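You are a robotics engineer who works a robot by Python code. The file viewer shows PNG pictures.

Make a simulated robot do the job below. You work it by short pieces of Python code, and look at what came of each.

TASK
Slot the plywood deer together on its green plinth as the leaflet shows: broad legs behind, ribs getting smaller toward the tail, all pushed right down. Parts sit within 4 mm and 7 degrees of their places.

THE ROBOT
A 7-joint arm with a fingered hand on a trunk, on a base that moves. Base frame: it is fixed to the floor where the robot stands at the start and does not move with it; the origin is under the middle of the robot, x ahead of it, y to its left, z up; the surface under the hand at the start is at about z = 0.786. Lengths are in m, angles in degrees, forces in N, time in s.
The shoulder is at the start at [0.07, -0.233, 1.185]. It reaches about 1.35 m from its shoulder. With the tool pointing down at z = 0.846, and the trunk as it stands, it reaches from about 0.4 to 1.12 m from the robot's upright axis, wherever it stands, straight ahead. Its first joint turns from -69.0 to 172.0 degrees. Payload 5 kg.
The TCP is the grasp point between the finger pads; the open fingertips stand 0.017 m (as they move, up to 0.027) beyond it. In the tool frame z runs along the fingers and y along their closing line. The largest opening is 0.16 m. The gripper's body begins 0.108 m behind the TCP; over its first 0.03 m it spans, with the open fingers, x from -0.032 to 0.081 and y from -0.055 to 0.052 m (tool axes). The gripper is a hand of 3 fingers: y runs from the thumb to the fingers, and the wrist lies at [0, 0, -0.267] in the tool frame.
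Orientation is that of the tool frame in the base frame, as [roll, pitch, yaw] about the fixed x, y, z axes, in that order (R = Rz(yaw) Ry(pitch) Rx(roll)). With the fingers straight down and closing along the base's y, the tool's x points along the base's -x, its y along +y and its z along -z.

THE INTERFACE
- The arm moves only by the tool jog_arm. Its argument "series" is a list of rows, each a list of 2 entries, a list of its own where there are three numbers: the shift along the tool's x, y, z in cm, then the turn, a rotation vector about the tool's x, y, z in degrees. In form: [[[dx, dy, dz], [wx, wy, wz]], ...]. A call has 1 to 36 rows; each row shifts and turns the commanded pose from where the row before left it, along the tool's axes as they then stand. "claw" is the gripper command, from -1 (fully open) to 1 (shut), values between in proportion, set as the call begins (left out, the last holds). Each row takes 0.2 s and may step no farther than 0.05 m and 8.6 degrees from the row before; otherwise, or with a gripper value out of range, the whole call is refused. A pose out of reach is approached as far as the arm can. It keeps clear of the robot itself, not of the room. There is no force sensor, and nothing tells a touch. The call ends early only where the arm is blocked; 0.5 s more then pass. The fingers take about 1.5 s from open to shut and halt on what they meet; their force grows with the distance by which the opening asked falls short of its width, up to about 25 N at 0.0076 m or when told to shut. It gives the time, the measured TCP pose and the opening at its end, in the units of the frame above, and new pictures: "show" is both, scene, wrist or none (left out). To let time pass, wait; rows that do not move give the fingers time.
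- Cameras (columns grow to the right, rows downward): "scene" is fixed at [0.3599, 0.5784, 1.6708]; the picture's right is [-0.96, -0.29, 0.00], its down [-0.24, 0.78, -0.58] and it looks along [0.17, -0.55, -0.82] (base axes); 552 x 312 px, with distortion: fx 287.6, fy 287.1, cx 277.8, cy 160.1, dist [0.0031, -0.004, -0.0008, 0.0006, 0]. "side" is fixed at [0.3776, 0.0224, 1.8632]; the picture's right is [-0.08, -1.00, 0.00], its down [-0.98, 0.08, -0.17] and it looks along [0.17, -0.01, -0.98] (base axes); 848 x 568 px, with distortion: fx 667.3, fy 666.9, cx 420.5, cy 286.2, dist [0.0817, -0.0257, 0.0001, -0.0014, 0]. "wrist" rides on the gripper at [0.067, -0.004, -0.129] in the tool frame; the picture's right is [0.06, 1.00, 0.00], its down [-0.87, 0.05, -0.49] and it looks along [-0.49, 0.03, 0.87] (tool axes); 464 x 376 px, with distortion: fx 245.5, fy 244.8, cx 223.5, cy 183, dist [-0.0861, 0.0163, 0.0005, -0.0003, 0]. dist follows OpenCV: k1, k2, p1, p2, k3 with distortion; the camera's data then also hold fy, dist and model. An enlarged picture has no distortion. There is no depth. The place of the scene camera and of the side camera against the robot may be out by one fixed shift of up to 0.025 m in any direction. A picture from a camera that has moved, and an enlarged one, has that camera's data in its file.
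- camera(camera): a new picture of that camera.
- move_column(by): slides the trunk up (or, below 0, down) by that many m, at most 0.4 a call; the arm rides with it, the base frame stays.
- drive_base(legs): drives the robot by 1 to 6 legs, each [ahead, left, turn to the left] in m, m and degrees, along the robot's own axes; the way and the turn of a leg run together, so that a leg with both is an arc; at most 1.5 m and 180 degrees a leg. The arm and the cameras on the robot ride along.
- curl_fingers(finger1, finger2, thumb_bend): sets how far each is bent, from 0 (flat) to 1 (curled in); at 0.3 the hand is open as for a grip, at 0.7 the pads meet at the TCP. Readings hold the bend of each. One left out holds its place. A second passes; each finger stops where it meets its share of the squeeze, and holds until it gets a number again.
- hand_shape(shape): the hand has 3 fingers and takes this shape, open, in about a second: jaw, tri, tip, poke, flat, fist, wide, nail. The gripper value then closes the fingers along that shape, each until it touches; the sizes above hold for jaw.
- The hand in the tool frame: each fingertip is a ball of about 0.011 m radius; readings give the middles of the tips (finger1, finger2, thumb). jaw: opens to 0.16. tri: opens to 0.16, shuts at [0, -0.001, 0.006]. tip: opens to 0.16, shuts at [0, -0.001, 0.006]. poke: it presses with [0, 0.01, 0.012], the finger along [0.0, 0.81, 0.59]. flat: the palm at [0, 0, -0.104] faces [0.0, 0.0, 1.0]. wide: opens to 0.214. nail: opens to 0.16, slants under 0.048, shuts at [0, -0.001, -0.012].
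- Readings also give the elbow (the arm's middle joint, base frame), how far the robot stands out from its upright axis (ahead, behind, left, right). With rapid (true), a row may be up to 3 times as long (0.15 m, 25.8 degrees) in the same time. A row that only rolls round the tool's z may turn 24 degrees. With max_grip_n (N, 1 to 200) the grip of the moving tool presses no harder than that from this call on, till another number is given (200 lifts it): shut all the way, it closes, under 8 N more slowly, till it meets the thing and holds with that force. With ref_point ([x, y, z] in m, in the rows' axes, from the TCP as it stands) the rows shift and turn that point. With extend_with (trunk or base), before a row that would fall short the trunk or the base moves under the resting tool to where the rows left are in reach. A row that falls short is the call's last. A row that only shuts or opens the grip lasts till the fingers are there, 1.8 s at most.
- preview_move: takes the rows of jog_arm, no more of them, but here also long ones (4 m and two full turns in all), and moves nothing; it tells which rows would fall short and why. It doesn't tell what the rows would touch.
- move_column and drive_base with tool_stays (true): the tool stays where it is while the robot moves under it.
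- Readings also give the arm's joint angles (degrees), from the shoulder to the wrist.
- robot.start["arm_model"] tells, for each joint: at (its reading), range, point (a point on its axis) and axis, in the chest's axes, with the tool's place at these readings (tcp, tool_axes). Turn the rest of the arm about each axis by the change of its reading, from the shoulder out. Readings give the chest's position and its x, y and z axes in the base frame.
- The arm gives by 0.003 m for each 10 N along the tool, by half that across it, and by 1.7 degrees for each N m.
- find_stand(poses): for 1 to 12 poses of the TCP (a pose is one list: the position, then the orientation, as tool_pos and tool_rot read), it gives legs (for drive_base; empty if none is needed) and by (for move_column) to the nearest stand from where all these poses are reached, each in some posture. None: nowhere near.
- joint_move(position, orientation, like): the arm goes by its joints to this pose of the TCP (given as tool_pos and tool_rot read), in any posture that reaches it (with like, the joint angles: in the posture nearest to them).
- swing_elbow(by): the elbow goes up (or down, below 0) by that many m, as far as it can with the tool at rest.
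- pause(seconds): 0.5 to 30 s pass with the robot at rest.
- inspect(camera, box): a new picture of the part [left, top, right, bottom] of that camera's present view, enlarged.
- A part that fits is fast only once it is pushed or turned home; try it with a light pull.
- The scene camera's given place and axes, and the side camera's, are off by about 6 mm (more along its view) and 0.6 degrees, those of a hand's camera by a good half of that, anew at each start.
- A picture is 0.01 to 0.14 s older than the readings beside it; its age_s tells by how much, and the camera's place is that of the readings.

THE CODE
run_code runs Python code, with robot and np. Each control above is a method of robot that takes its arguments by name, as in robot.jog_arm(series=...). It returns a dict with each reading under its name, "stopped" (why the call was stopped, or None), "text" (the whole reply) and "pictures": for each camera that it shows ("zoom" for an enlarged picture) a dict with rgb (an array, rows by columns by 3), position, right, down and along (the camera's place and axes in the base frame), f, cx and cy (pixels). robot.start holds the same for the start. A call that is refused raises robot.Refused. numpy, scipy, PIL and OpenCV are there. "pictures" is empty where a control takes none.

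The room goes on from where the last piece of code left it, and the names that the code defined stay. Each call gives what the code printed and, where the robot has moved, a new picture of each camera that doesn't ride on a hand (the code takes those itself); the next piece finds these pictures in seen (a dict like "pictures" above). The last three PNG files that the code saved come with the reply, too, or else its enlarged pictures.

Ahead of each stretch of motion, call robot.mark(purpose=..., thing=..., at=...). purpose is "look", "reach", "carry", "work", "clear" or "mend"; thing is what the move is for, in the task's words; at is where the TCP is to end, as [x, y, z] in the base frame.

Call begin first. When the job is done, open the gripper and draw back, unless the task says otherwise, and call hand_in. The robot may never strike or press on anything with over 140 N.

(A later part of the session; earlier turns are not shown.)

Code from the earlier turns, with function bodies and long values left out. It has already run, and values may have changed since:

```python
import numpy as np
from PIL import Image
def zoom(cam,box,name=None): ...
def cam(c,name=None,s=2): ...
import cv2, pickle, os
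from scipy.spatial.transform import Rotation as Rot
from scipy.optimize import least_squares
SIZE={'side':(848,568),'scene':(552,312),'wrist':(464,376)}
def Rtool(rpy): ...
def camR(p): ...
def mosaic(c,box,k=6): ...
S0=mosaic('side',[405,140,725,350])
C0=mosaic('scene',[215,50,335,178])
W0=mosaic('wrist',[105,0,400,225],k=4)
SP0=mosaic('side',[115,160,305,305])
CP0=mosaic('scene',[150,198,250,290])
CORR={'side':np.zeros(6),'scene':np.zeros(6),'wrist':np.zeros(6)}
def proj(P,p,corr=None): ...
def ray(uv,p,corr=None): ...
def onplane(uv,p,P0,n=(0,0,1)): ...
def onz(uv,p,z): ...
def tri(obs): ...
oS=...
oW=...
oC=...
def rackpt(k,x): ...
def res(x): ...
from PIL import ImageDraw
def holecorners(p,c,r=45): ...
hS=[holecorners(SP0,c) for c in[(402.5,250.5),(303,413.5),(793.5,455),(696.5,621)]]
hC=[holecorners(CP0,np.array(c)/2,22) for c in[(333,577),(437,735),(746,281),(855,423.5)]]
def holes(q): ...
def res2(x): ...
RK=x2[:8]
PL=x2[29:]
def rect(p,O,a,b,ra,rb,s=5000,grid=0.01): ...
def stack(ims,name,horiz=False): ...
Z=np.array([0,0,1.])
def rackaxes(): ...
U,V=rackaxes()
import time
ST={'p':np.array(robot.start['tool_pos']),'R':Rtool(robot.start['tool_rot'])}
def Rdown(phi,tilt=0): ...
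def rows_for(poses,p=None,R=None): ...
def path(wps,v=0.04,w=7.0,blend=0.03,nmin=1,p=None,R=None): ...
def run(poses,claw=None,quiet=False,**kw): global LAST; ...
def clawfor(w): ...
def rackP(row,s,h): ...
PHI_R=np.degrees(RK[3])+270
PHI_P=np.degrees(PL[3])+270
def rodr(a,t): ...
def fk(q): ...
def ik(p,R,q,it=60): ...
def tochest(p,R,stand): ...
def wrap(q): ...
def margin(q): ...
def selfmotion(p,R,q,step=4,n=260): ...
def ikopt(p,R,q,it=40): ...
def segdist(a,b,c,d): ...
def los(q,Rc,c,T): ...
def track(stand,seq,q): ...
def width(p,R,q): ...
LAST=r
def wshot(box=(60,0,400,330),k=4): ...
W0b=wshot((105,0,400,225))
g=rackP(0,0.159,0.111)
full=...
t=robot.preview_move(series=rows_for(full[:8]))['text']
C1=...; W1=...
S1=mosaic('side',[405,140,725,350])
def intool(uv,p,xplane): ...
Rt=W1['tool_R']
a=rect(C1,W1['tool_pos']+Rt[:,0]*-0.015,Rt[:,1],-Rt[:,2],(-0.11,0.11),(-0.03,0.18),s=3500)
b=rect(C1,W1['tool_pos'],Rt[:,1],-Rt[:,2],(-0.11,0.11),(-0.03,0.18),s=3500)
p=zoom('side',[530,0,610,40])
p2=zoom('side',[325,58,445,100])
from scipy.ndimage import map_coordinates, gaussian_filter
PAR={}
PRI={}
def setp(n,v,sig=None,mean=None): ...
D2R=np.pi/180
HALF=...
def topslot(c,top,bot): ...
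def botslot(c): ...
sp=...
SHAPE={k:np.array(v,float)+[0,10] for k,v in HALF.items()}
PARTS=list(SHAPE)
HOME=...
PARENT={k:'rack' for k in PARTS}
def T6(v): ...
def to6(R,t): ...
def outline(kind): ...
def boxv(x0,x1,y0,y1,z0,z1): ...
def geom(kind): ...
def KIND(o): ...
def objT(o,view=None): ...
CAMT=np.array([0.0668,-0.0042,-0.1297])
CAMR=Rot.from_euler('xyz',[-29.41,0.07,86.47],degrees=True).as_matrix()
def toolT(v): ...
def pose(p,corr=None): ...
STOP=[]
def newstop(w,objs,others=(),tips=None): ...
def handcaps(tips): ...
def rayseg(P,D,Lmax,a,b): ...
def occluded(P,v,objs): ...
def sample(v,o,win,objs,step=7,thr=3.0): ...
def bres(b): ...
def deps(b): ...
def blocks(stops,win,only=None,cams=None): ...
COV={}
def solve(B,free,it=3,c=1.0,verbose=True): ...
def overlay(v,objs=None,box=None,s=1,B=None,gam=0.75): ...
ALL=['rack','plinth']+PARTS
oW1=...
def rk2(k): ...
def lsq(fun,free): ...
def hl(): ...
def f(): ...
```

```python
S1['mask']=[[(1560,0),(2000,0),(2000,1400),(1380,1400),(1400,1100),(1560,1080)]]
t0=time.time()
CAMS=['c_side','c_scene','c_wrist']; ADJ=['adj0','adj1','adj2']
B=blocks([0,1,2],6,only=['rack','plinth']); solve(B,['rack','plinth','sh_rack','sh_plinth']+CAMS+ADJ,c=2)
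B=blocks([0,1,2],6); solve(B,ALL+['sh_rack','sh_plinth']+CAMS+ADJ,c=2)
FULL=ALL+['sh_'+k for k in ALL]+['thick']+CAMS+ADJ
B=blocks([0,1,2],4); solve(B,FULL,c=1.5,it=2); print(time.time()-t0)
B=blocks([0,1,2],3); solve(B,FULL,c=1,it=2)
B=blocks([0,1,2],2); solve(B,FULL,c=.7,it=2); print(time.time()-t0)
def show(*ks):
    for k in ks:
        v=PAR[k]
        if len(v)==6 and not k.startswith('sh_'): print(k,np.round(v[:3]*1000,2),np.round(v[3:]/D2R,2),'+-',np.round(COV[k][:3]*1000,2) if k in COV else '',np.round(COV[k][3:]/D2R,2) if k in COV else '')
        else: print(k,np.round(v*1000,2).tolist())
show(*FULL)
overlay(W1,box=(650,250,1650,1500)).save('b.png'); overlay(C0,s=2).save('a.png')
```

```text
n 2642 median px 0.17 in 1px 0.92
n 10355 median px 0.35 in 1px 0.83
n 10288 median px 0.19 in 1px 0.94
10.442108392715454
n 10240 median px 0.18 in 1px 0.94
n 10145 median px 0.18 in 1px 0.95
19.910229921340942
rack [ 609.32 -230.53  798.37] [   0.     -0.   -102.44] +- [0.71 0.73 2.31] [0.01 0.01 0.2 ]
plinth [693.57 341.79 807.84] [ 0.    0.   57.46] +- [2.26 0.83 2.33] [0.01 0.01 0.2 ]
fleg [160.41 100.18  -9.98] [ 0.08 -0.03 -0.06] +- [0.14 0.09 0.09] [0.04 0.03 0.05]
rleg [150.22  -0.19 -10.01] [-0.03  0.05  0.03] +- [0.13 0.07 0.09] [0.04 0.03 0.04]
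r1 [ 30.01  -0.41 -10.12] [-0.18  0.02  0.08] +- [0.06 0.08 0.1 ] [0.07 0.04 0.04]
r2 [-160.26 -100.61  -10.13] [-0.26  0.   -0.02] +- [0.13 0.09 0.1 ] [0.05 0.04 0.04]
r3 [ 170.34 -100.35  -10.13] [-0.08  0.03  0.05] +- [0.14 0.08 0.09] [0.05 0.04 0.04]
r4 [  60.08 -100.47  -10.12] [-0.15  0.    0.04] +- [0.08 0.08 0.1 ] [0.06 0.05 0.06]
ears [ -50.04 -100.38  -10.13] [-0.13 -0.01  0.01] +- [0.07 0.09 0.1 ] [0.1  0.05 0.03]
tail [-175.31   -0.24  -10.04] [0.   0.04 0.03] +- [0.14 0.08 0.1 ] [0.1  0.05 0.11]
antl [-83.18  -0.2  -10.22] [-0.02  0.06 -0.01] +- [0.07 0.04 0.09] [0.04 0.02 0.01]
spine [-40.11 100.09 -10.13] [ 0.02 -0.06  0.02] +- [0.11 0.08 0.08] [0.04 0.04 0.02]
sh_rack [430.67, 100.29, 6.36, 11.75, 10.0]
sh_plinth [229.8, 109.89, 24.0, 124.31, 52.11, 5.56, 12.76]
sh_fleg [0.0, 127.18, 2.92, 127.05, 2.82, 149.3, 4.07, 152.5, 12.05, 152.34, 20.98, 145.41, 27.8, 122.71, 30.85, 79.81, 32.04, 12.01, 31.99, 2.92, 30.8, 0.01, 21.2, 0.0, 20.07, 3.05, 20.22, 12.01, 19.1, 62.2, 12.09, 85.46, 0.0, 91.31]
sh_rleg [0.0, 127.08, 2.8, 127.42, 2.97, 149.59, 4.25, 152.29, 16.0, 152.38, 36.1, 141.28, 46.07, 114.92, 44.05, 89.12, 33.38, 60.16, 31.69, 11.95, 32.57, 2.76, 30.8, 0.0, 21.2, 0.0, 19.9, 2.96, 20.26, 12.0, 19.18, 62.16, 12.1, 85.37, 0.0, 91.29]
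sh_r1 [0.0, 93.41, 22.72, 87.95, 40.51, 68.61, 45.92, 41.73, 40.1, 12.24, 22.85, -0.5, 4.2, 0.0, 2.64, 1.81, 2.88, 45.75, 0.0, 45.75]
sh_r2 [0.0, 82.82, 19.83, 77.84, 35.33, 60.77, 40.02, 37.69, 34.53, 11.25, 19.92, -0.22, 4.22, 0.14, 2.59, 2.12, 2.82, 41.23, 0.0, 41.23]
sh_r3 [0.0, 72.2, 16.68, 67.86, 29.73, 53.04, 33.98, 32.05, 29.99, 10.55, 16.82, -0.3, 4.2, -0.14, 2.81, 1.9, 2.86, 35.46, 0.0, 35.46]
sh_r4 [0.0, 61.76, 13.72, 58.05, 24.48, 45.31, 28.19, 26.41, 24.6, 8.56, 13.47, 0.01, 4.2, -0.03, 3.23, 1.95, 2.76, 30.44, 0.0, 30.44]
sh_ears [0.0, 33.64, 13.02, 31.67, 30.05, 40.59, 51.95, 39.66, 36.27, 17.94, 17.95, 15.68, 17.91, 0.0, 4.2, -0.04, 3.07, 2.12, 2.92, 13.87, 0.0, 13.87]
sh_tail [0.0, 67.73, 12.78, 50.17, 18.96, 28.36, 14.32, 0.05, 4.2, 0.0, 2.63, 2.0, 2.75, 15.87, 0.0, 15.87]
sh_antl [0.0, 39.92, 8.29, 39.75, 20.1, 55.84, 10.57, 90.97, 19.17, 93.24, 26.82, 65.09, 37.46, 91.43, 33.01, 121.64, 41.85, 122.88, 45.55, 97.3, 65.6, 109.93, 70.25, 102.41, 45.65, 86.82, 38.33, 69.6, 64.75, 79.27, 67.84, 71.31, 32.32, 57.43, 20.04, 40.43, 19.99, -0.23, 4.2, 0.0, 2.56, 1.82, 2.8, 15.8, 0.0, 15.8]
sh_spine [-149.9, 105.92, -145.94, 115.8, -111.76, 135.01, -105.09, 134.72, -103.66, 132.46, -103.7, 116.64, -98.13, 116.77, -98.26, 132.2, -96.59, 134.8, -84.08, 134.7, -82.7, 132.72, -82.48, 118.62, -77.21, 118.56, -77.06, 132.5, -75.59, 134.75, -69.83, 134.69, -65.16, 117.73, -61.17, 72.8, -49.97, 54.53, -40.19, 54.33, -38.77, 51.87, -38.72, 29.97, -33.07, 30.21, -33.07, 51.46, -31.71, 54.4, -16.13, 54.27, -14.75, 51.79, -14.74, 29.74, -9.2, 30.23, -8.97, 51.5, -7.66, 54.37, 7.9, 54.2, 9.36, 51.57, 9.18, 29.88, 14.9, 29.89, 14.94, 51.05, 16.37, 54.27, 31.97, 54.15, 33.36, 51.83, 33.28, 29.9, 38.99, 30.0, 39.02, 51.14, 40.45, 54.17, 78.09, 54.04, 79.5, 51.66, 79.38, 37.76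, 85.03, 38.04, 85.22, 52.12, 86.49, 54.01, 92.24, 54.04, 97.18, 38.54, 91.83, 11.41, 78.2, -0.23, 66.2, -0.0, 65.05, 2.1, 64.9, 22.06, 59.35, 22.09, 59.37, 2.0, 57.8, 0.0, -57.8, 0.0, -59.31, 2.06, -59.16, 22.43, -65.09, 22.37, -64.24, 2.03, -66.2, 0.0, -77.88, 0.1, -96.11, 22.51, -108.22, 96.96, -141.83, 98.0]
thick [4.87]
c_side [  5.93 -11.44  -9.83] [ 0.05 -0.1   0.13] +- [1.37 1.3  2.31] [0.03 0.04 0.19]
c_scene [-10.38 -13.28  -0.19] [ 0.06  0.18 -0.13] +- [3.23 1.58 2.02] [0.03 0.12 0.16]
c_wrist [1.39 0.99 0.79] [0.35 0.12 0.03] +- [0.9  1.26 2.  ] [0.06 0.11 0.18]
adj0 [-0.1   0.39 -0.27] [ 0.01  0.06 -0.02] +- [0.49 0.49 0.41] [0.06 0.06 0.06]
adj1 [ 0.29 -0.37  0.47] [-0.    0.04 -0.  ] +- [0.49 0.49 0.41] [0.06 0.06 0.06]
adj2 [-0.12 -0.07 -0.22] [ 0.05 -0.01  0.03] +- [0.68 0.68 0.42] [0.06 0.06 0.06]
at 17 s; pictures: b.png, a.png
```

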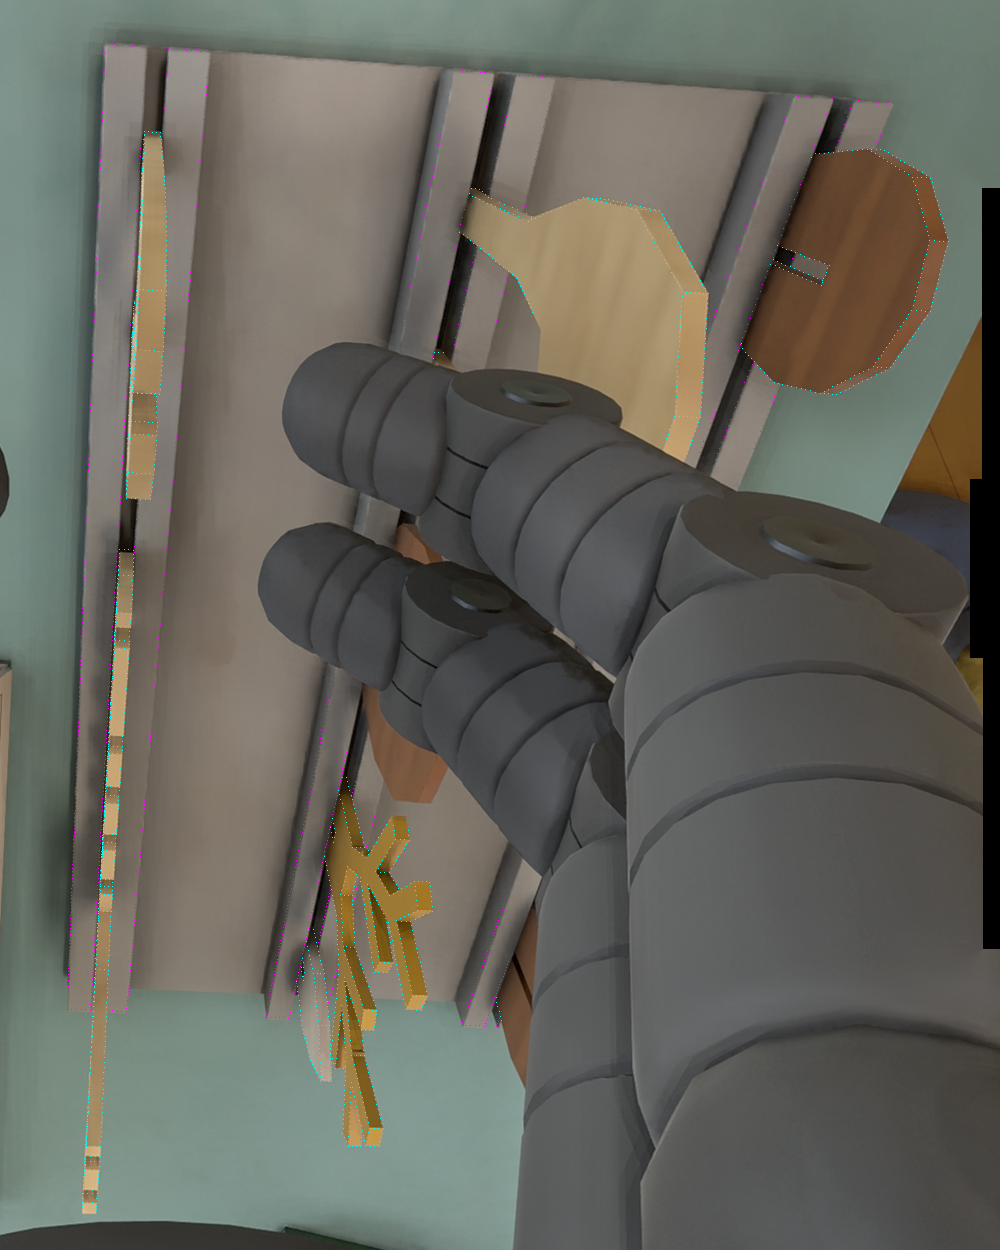

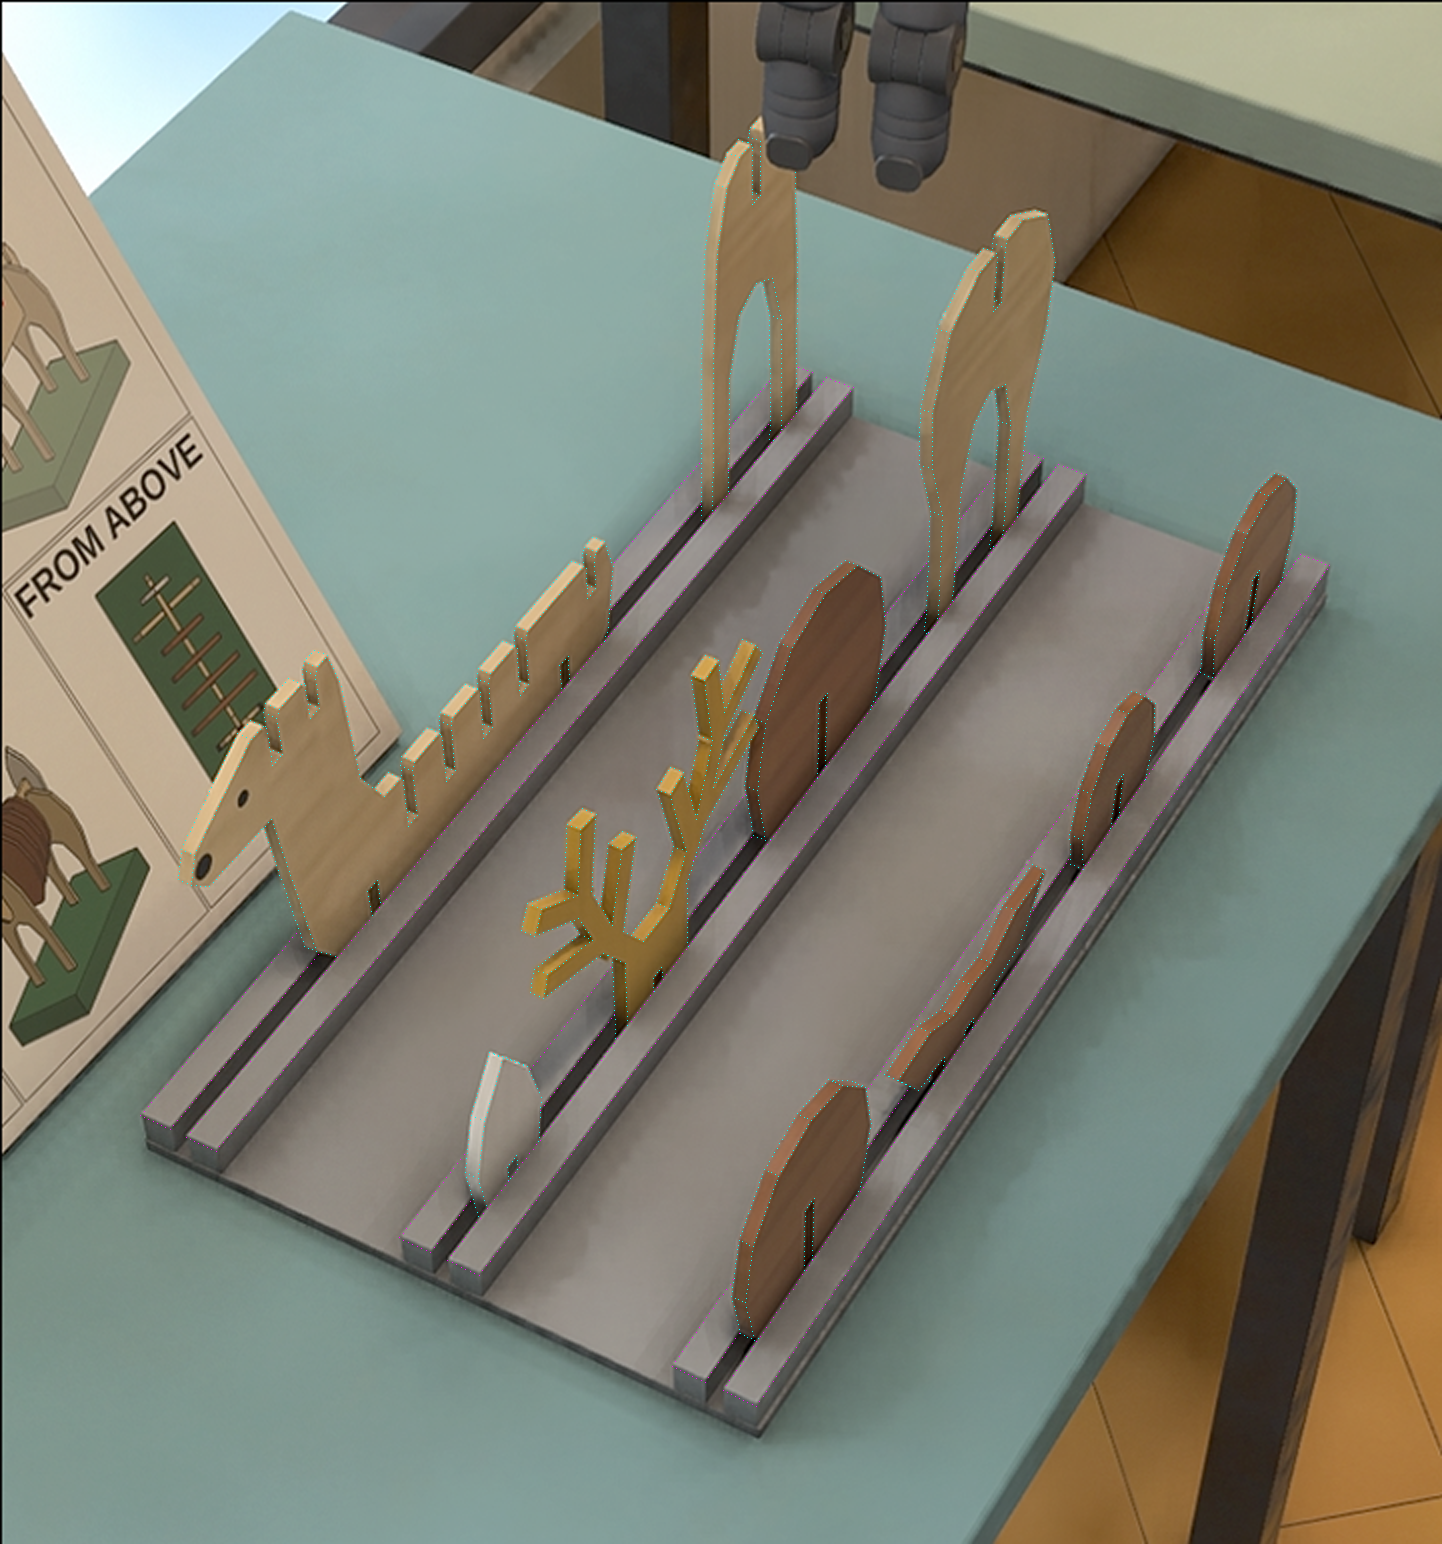

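```python
setp('sh_rack',PAR['sh_rack'],[.0003,.00003,.001,.001,.002],mean=[.430,.1,.0063,.0117,.01]); setp('sh_plinth',PAR['sh_plinth'],[.003,.003,.003,.00003,.00003,.0005,.0005],mean=[.23,.11,.024,.124,.052,.0056,.0128])
B=blocks([0,1,2],2); solve(B,FULL,c=.7,it=2); show('rack','plinth','sh_rack','sh_plinth','thick',*CAMS,*ADJ)
def ballpts(v,k,r=0.011,n=90):
    Rt,tt=toolT(v); c=tt+Rt@np.array(STOP[v['stop']]['tips'][k]); C,_=pose(v); d=c-C; L=np.linalg.norm(d); d/=L
    a=np.cross(d,Rt[:,0]); a/=np.linalg.norm(a); b=np.cross(d,a); th=np.linspace(0,2*np.pi,n,endpoint=False)[:,None]
    return proj(c-d*r*r/L+r*np.sqrt(1-(r/L)**2)*(a*np.cos(th)+b*np.sin(th)),v)
def withballs(v,box,s=2,r=0.011):
    im=overlay(v,box=box,s=s,gam=0.6); d=ImageDraw.Draw(im)
    for k in range(3):
        for q in (ballpts(v,k,r)-[box[0],box[1]]+.5)*s-.5: d.ellipse([q[0]-1,q[1]-1,q[0]+1,q[1]+1],fill=(255,0,0))
    return im
withballs(W1,(480,560,1130,960),s=2).save('a.png')
withballs(C1,(190,270,380,400),s=5).save('b.png')
stack([withballs(S0,(1000,380,1200,680),s=3),withballs(C0,(360,20,500,120),s=6)],'c.png',True)
```

```text
n 10188 median px 0.18 in 1px 0.95
rack [ 609.35 -230.56  799.21] [   0.     -0.   -102.44] +- [0.71 0.73 2.29] [0.01 0.01 0.2 ]
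plinth [693.33 340.51 808.96] [ 0.   -0.   57.46] +- [2.26 0.7  2.3 ] [0.01 0.01 0.2 ]
sh_rack [429.75, 100.04, 6.35, 11.72, 10.0]
sh_plinth [229.32, 109.63, 24.0, 124.0, 52.0, 5.54, 12.73]
thick [4.86]
c_side [  6.69 -12.62  -8.46] [-0.   -0.11  0.12] +- [1.35 1.3  2.27] [0.03 0.04 0.2 ]
c_scene [-10.89 -15.     1.54] [ 0.02  0.21 -0.16] +- [3.22 1.54 1.93] [0.03 0.12 0.16]
c_wrist [1.34 1.46 0.92] [0.37 0.15 0.04] +- [0.9  1.26 2.  ] [0.06 0.11 0.18]
adj0 [-0.1   0.38 -0.34] [-0.    0.08 -0.02] +- [0.49 0.49 0.41] [0.06 0.06 0.06]
adj1 [ 0.28 -0.39  0.4 ] [-0.01  0.05 -0.  ] +- [0.49 0.49 0.41] [0.06 0.06 0.06]
adj2 [-0.13 -0.02 -0.06] [0.08 0.01 0.03] +- [0.68 0.68 0.41] [0.06 0.06 0.06]
at 17 s; pictures: a.png, b.png, c.png
```

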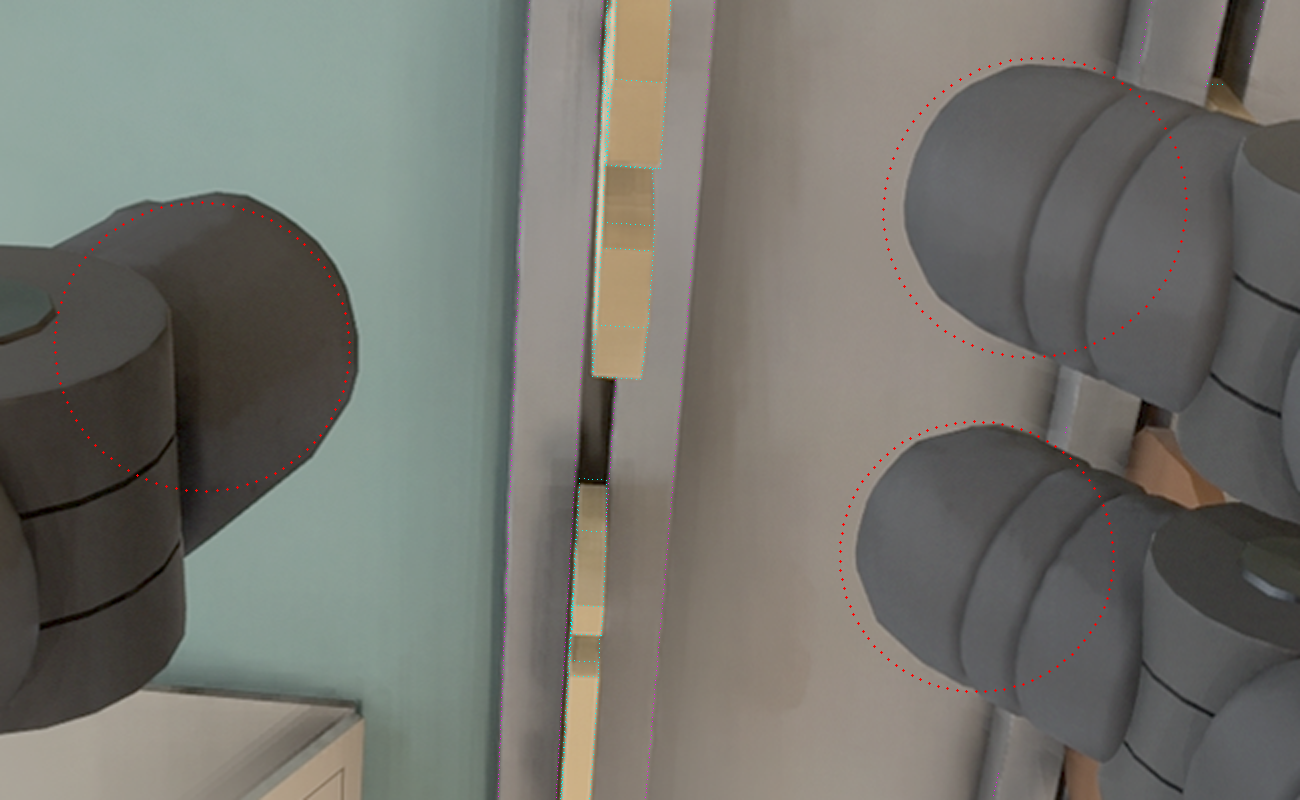

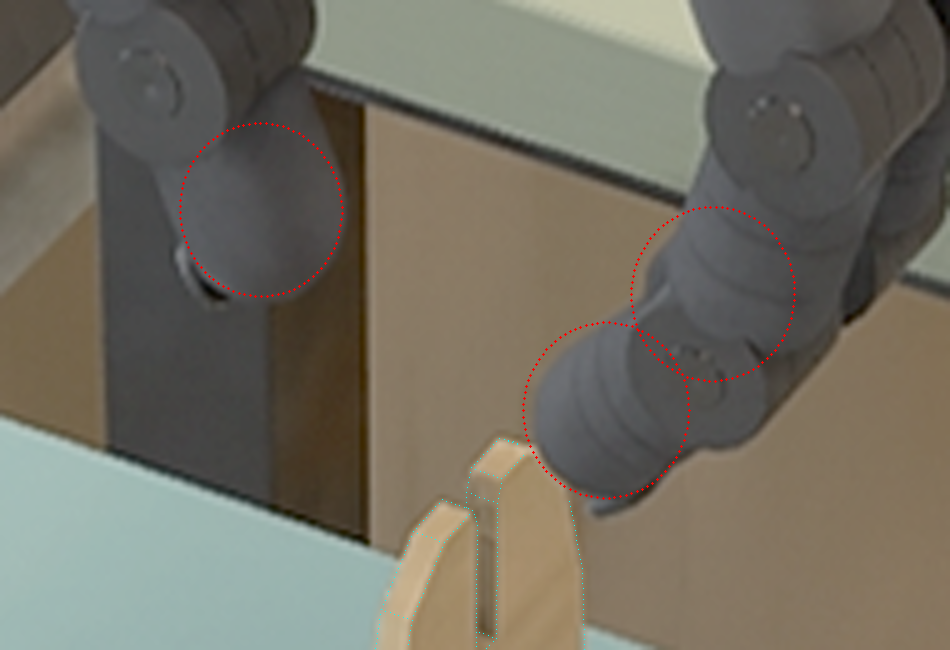

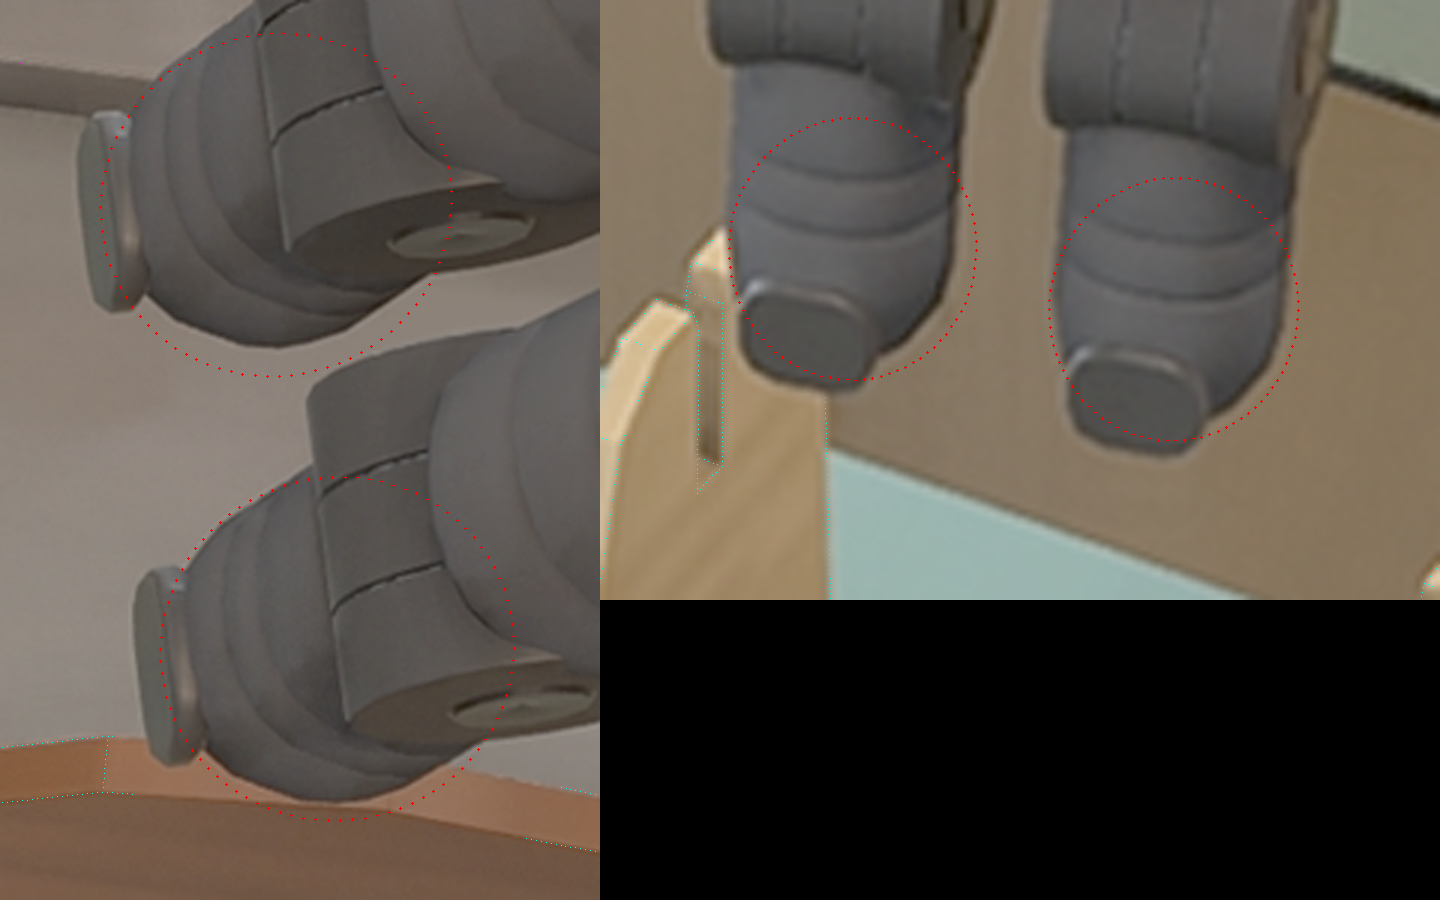

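```python
def boxfor(c,P,pad=6):
    p=robot.start['pictures'][c]; v=dict(p,cam=c); t,R=pose(v); Q=(np.array(P)-t)@R; xy=Q[:,:2]/Q[:,2:]; r2=(xy**2).sum(1,keepdims=True)
    uv=xy*(1+p['dist'][0]*r2+p['dist'][1]*r2**2)*p['f']+[p['cx'],p['cy']]; W,H=SIZE[c]
    return [max(0,uv[:,0].min()-pad),max(0,uv[:,1].min()-pad),min(W,uv[:,0].max()+pad),min(H,uv[:,1].max()+pad)]
def wpts(o,v):
    R,t=objT(o,v); return geom(KIND(o))[0]@R.T+t
def armmask(v):
    """rough outline of the arm in a fixed camera's picture"""
    q=LAST['joint angles']; Rc=np.array(LAST['chest axes']).T; pts=fk(np.array(q))[2]@Rc.T+np.array(LAST['chest position']); C,Rv=pose(v); polys=[]
    for a,b,r_ in[(pts[1],pts[3],.085),(pts[3],pts[4],.075),(pts[4],pts[5],.065),(pts[5],pts[6],.06)]:
        for s_ in np.linspace(0,1,9):
            c=a+(b-a)*s_; dz=(c-C)@Rv[:,2]
            if dz<0.08: continue
            th=np.linspace(0,2*np.pi,14,endpoint=False)[:,None]; d=(c-C)/np.linalg.norm(c-C); e1=np.cross(d,[1,0,0]); e1/=np.linalg.norm(e1); e2=np.cross(d,e1)
            poly=proj(c+r_*(e1*np.cos(th)+e2*np.sin(th)),v); H,W=v['rgb'].shape[:2]
            if poly[:,0].max()>0 and poly[:,1].max()>0 and poly[:,0].min()<W and poly[:,1].min()<H: polys.append(poly)
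    return polys
WORLD=list(ALL)
def look(focus,cams=('scene','side'),wbox=(70,0,400,340),k=4):
    w=wshot(wbox,k); i=newstop(w,WORLD); P=np.concatenate([wpts(o,w) for o in focus])
    for c in cams:
        b=boxfor(c,P,8)
        if b[2]-b[0]<3 or b[3]-b[1]<3: continue
        v=mosaic(c,b); v['stop']=i; v['mask']=armmask(v); STOP[i]['views'].append(v)
    return i
def fit(i,free,wins=(8,4,2),only=None,cams=None):
    for w in wins:
        B=blocks([i],w,only=only,cams=cams); solve(B,free,c=max(.7,w/3),it=2,verbose=(w==wins[-1]))
    return B
def est(i): return toolT(STOP[i]['views'][0])
def report(i):
    R,t=est(i); st=STOP[i]; f=lambda A,b:(np.round((b-t)*1000,2),np.round(Rot.from_matrix(A@R.T).as_rotvec(degrees=True),2))
    print('stop',i,'est',t,'| cmd-est',*f(st['cmd'][1],st['cmd'][0]),'| read-est',*f(*st['read']),'| cam-est',*f(*st['cam']))
FLIP=np.diag([1.,-1,-1])
def grasp_pose(o,x,zball,tilt=0,y0=0.0003):
    R,t=objT(o); Rt=R@FLIP@Rot.from_euler('y',tilt,degrees=True).as_matrix()
    return t+R@np.array([x,0,zball])-Rt@np.array([0,y0,.0057]),Rt
def cmd_for(p,R,i):
    """command that brings the tool to the true pose (p,R), given the offset seen at stop i"""
    Re,te=est(i); pc,Rc=STOP[i]['cmd']; return p+(pc-te),(Rc@Re.T)@R
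def rel(o,i):
    R,t=objT(o,STOP[i]['views'][0]); Rt,tt=est(i); M=Rt.T@R@FLIP
    return Rt.T@(t-tt),M
def inhand(o,i,zball,x=0):
    t,M=rel(o,i); print(o,'grip point in tool mm',np.round((t+M@FLIP@np.array([x,0,zball]))*1000,2),'foot',np.round(t*1000,2),'rot',np.round(Rot.from_matrix(M).as_rotvec(degrees=True),2))
report(2)
g,Rg=grasp_pose('fleg',0,.117); print(g)
run(path([cmd_for(g,Rg,2)],v=0.025),claw=clawfor(0.018))
i=look(['fleg'],cams=('scene',)); fit(i,['adj%d'%i]); report(i); inhand('fleg',i,.117)
v=STOP[i]['views']; stack([withballs(v[0],(380,300,1000,1000),s=1.5),overlay(v[1],s=2)],'a.png',True)
```

```text
stop 2 est [ 0.6735 -0.4082  0.9793] | cmd-est [ 0.31 -0.65 -2.81] [-0.33  0.11 -0.13] | read-est [ 0.47 -0.07 -0.82] [-0.06 -0.05 -0.01] | cam-est [-0.2   0.1   0.95] [-0.11  0.03 -0.05]
[ 0.6727 -0.4084  0.9119]
t 18.2 rows 4 pos [0.6733, -0.4077, 0.9133] err mm [0.3 1.3 4.2] rot err [-0.01  0.1  -0.08] grip 0.0173 stopped None
  q [4.6, 110.0, -73.6, 62.8, -28.8, 44.0, -57.4] elbow [0.3585, -0.132, 1.4945] tips [[0.0145, 0.0164, 0.0047], [-0.0152, 0.0157, 0.0055], [-0.0006, -0.0154, 0.0018]]
cam in tool [ 0.0657 -0.0036 -0.1285] [-29.3742   0.0172  86.513 ] (1463, 1431, 3) 969.3
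n 1376 median px 0.33 in 1px 0.81
stop 3 est [ 0.6734 -0.4074  0.912 ] | cmd-est [-0.41 -1.61 -2.91] [-0.11  0.01  0.17] | read-est [-0.12 -0.31  1.3 ] [-0.12  0.11  0.09] | cam-est [-0.3   0.74 -0.  ] [-0.16  0.06  0.04]
fleg grip point in tool mm [1.07 0.78 5.81] foot [  0.58   0.67 122.81] rot [ 0.06 -0.24 -0.3 ]
at 18 s; pictures: scene, side
```

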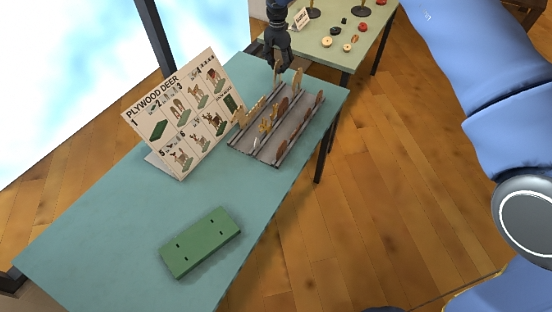

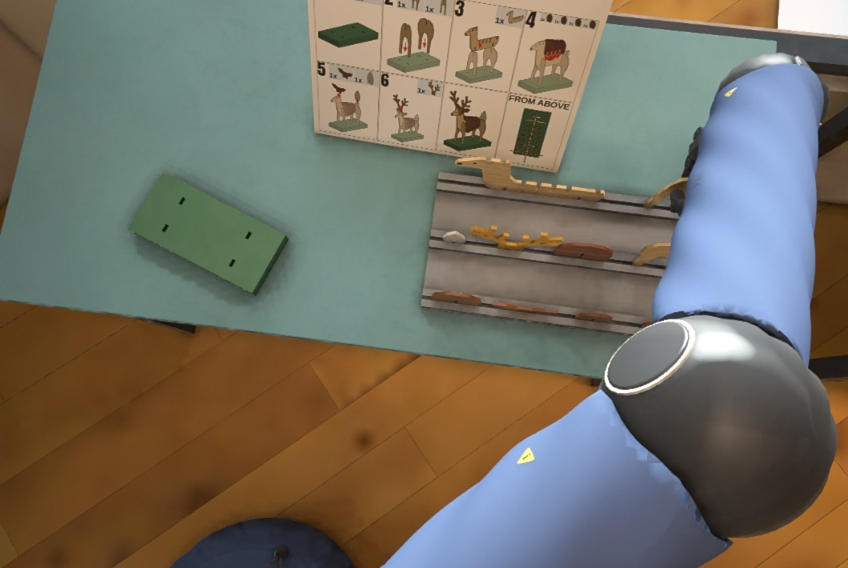

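View /workdir/runs/start0/a.png

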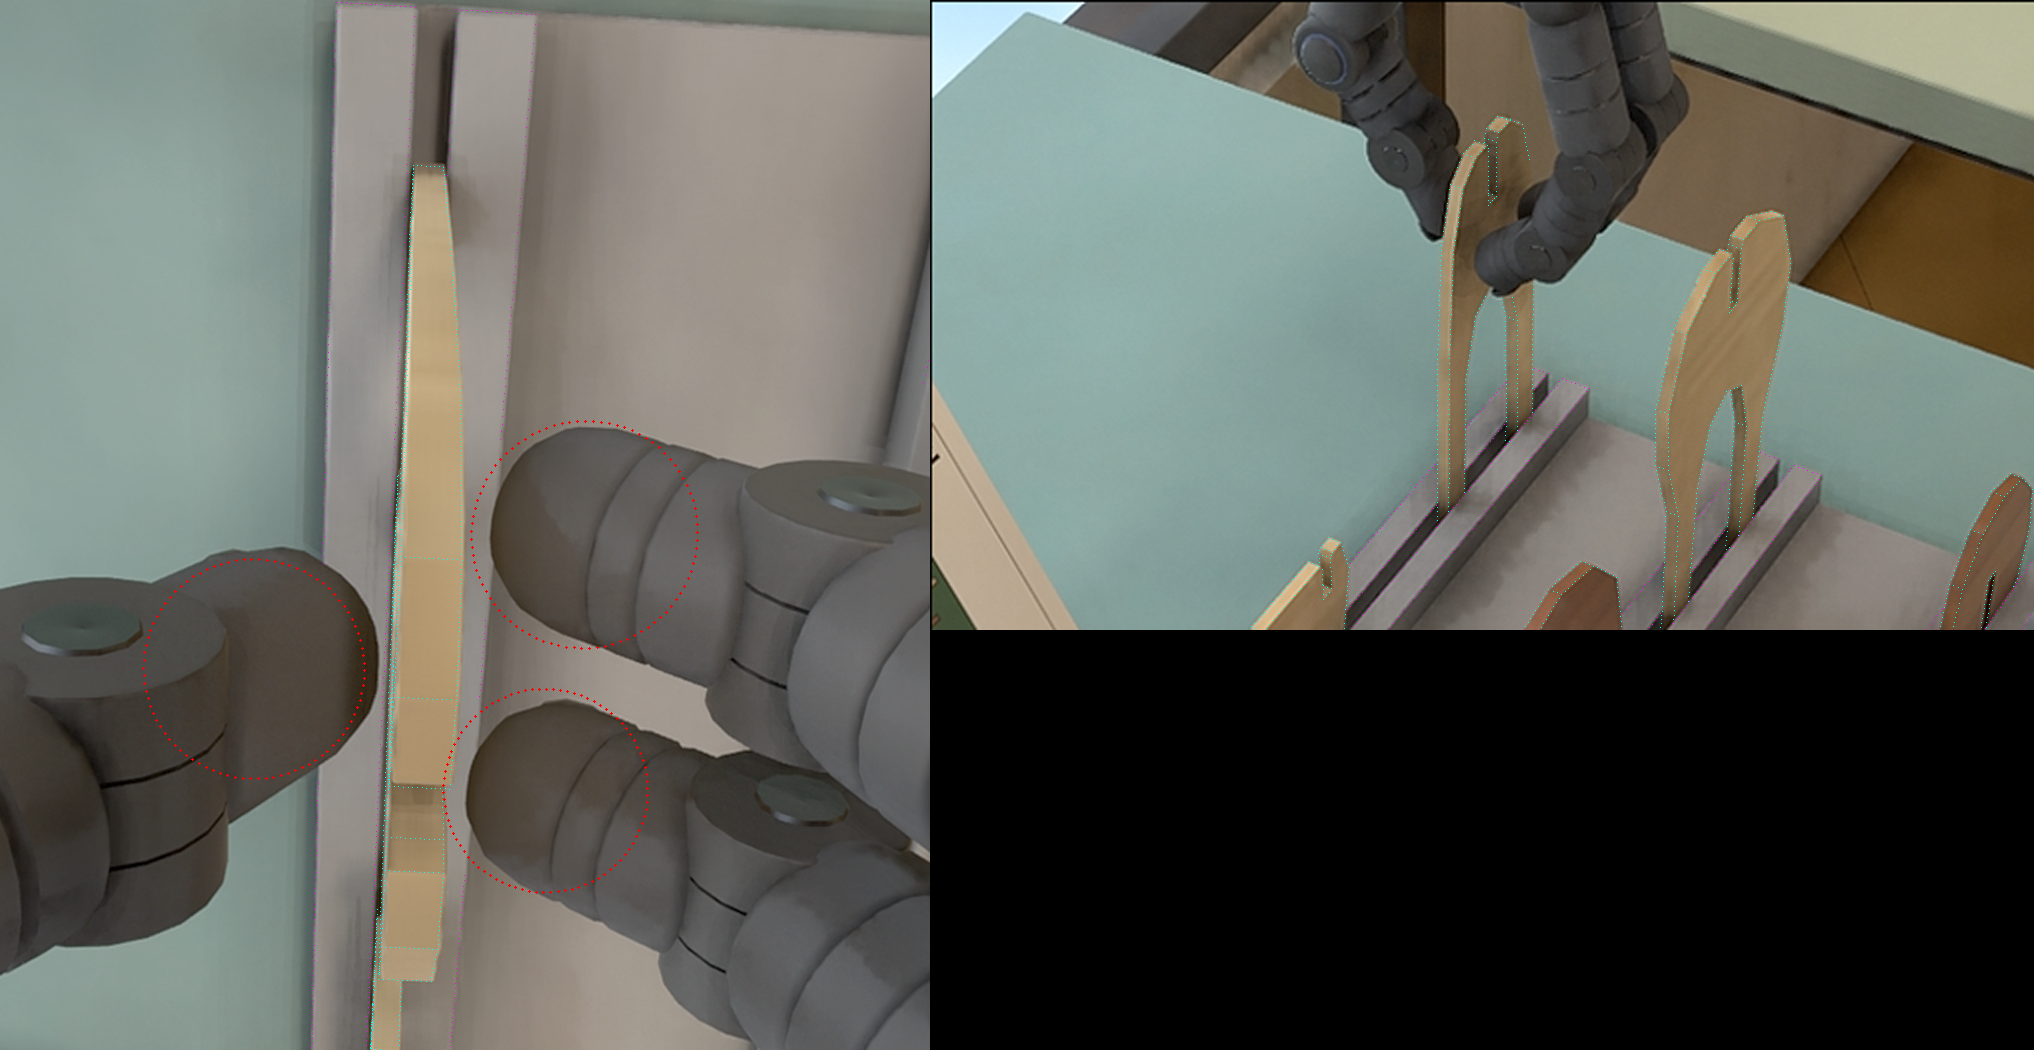

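```python
ADJ=['adj%d'%k for k in range(len(STOP))]; FULL=ALL+['sh_'+k for k in ALL]+['thick']+CAMS+ADJ
for w in(4,2):
    B=blocks(range(4),w); solve(B,FULL,c=max(.7,w/3),it=2)
show('rack','plinth','fleg','sh_fleg','thick',*CAMS,*ADJ); inhand('fleg',3,.117)
run([],claw=1)
def take(o,i,sig=(.0005,.0015,.0005,1.5*D2R,.5*D2R,1.5*D2R)):
    """the part o now rides with the tool; its pose there as seen at stop i"""
    R,t=objT(o); Rt,tt=est(i); h=o+'@h'; PARENT[h]='tool'; setp(h,to6(Rt.T@R,Rt.T@(t-tt)),sig); WORLD[WORLD.index(o)]=h; return h
h=take('fleg',3)
i=look([h],cams=('scene',)); fit(i,['adj%d'%i,h]); report(i); inhand(h,i,.117); show(h)
v=STOP[i]['views']; stack([withballs(v[0],(450,300,900,1000),s=1.5),overlay(v[1],s=2)],'a.png',True)
```

```text
n 11656 median px 0.19 in 1px 0.93
n 11601 median px 0.18 in 1px 0.94
rack [ 609.19 -230.65  799.47] [   0.     -0.   -102.43] +- [0.6  0.63 2.28] [0.01 0.01 0.2 ]
plinth [693.15 340.51 808.93] [ 0.   -0.   57.47] +- [2.23 0.59 2.3 ] [0.01 0.01 0.2 ]
fleg [160.09  99.93 -10.03] [ 0.03 -0.03 -0.08] +- [0.08 0.05 0.09] [0.04 0.03 0.03]
sh_fleg [0.0, 126.99, 2.94, 126.89, 2.78, 149.02, 4.2, 152.07, 11.99, 152.09, 20.95, 145.16, 27.7, 122.58, 30.79, 79.78, 31.97, 12.01, 32.23, 2.75, 30.8, 0.02, 21.2, 0.01, 20.02, 3.05, 20.19, 12.01, 19.06, 62.15, 12.05, 85.36, 0.0, 91.2]
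thick [4.87]
c_side [  6.51 -12.15  -8.73] [ 0.02 -0.1   0.12] +- [1.31 1.24 2.26] [0.03 0.04 0.19]
c_scene [-10.59 -14.48   1.45] [ 0.05  0.21 -0.16] +- [3.2  1.48 1.92] [0.03 0.12 0.16]
c_wrist [1.33 1.24 0.81] [0.34 0.13 0.04] +- [0.84 1.21 1.99] [0.05 0.11 0.17]
adj0 [-0.11  0.39 -0.2 ] [-0.    0.09 -0.01] +- [0.49 0.49 0.36] [0.05 0.05 0.05]
adj1 [ 0.28 -0.38  0.53] [-0.01  0.07  0.01] +- [0.49 0.49 0.36] [0.05 0.05 0.05]
adj2 [-0.31  0.12  0.12] [0.03 0.02 0.04] +- [0.49 0.49 0.36] [0.05 0.05 0.05]
adj3 [ 0.19 -0.16 -0.46] [ 0.09 -0.02 -0.04] +- [0.49 0.49 0.36] [0.05 0.05 0.05]
fleg grip point in tool mm [1.28 0.84 5.76] foot [  0.66   0.64 122.76] rot [ 0.1  -0.3  -0.25]
t 19.3 rows 1 pos [0.6731, -0.4072, 0.9114] err mm [0.1 1.8 2.3] rot err [-0.01  0.1  -0.08] grip 0.0025 stopped None
  q [4.6, 109.9, -73.6, 62.7, -28.8, 44.0, -57.4] elbow [0.3565, -0.1335, 1.4885] tips [[0.0149, 0.0109, 0.0058], [-0.0157, 0.0112, 0.0057], [0.0006, -0.0111, 0.0043]]
cam in tool [ 0.0679 -0.006  -0.129 ] [-29.3445   0.0025  86.5133] (1463, 1431, 3) 969.3
n 1333 median px 0.23 in 1px 0.9
stop 4 est [ 0.6735 -0.4071  0.9115] | cmd-est [-0.51 -1.87 -2.42] [ 0.01 -0.04  0.13] | read-est [-0.42 -0.07 -0.12] [-0.01  0.06  0.04] | cam-est [ 1.22 -1.69 -0.85] [-0.08  0.   -0.  ]
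fleg@h grip point in tool mm [1.48 0.78 4.48] foot [  0.89   0.4  121.48] rot [ 0.18 -0.29 -0.07]
fleg@h [  0.89   0.4  121.48] [-179.82   -0.29   -0.07] +- [0.11 0.04 0.11] [0.02 0.05 0.04]
at 19 s; pictures: scene, side, a.png
```

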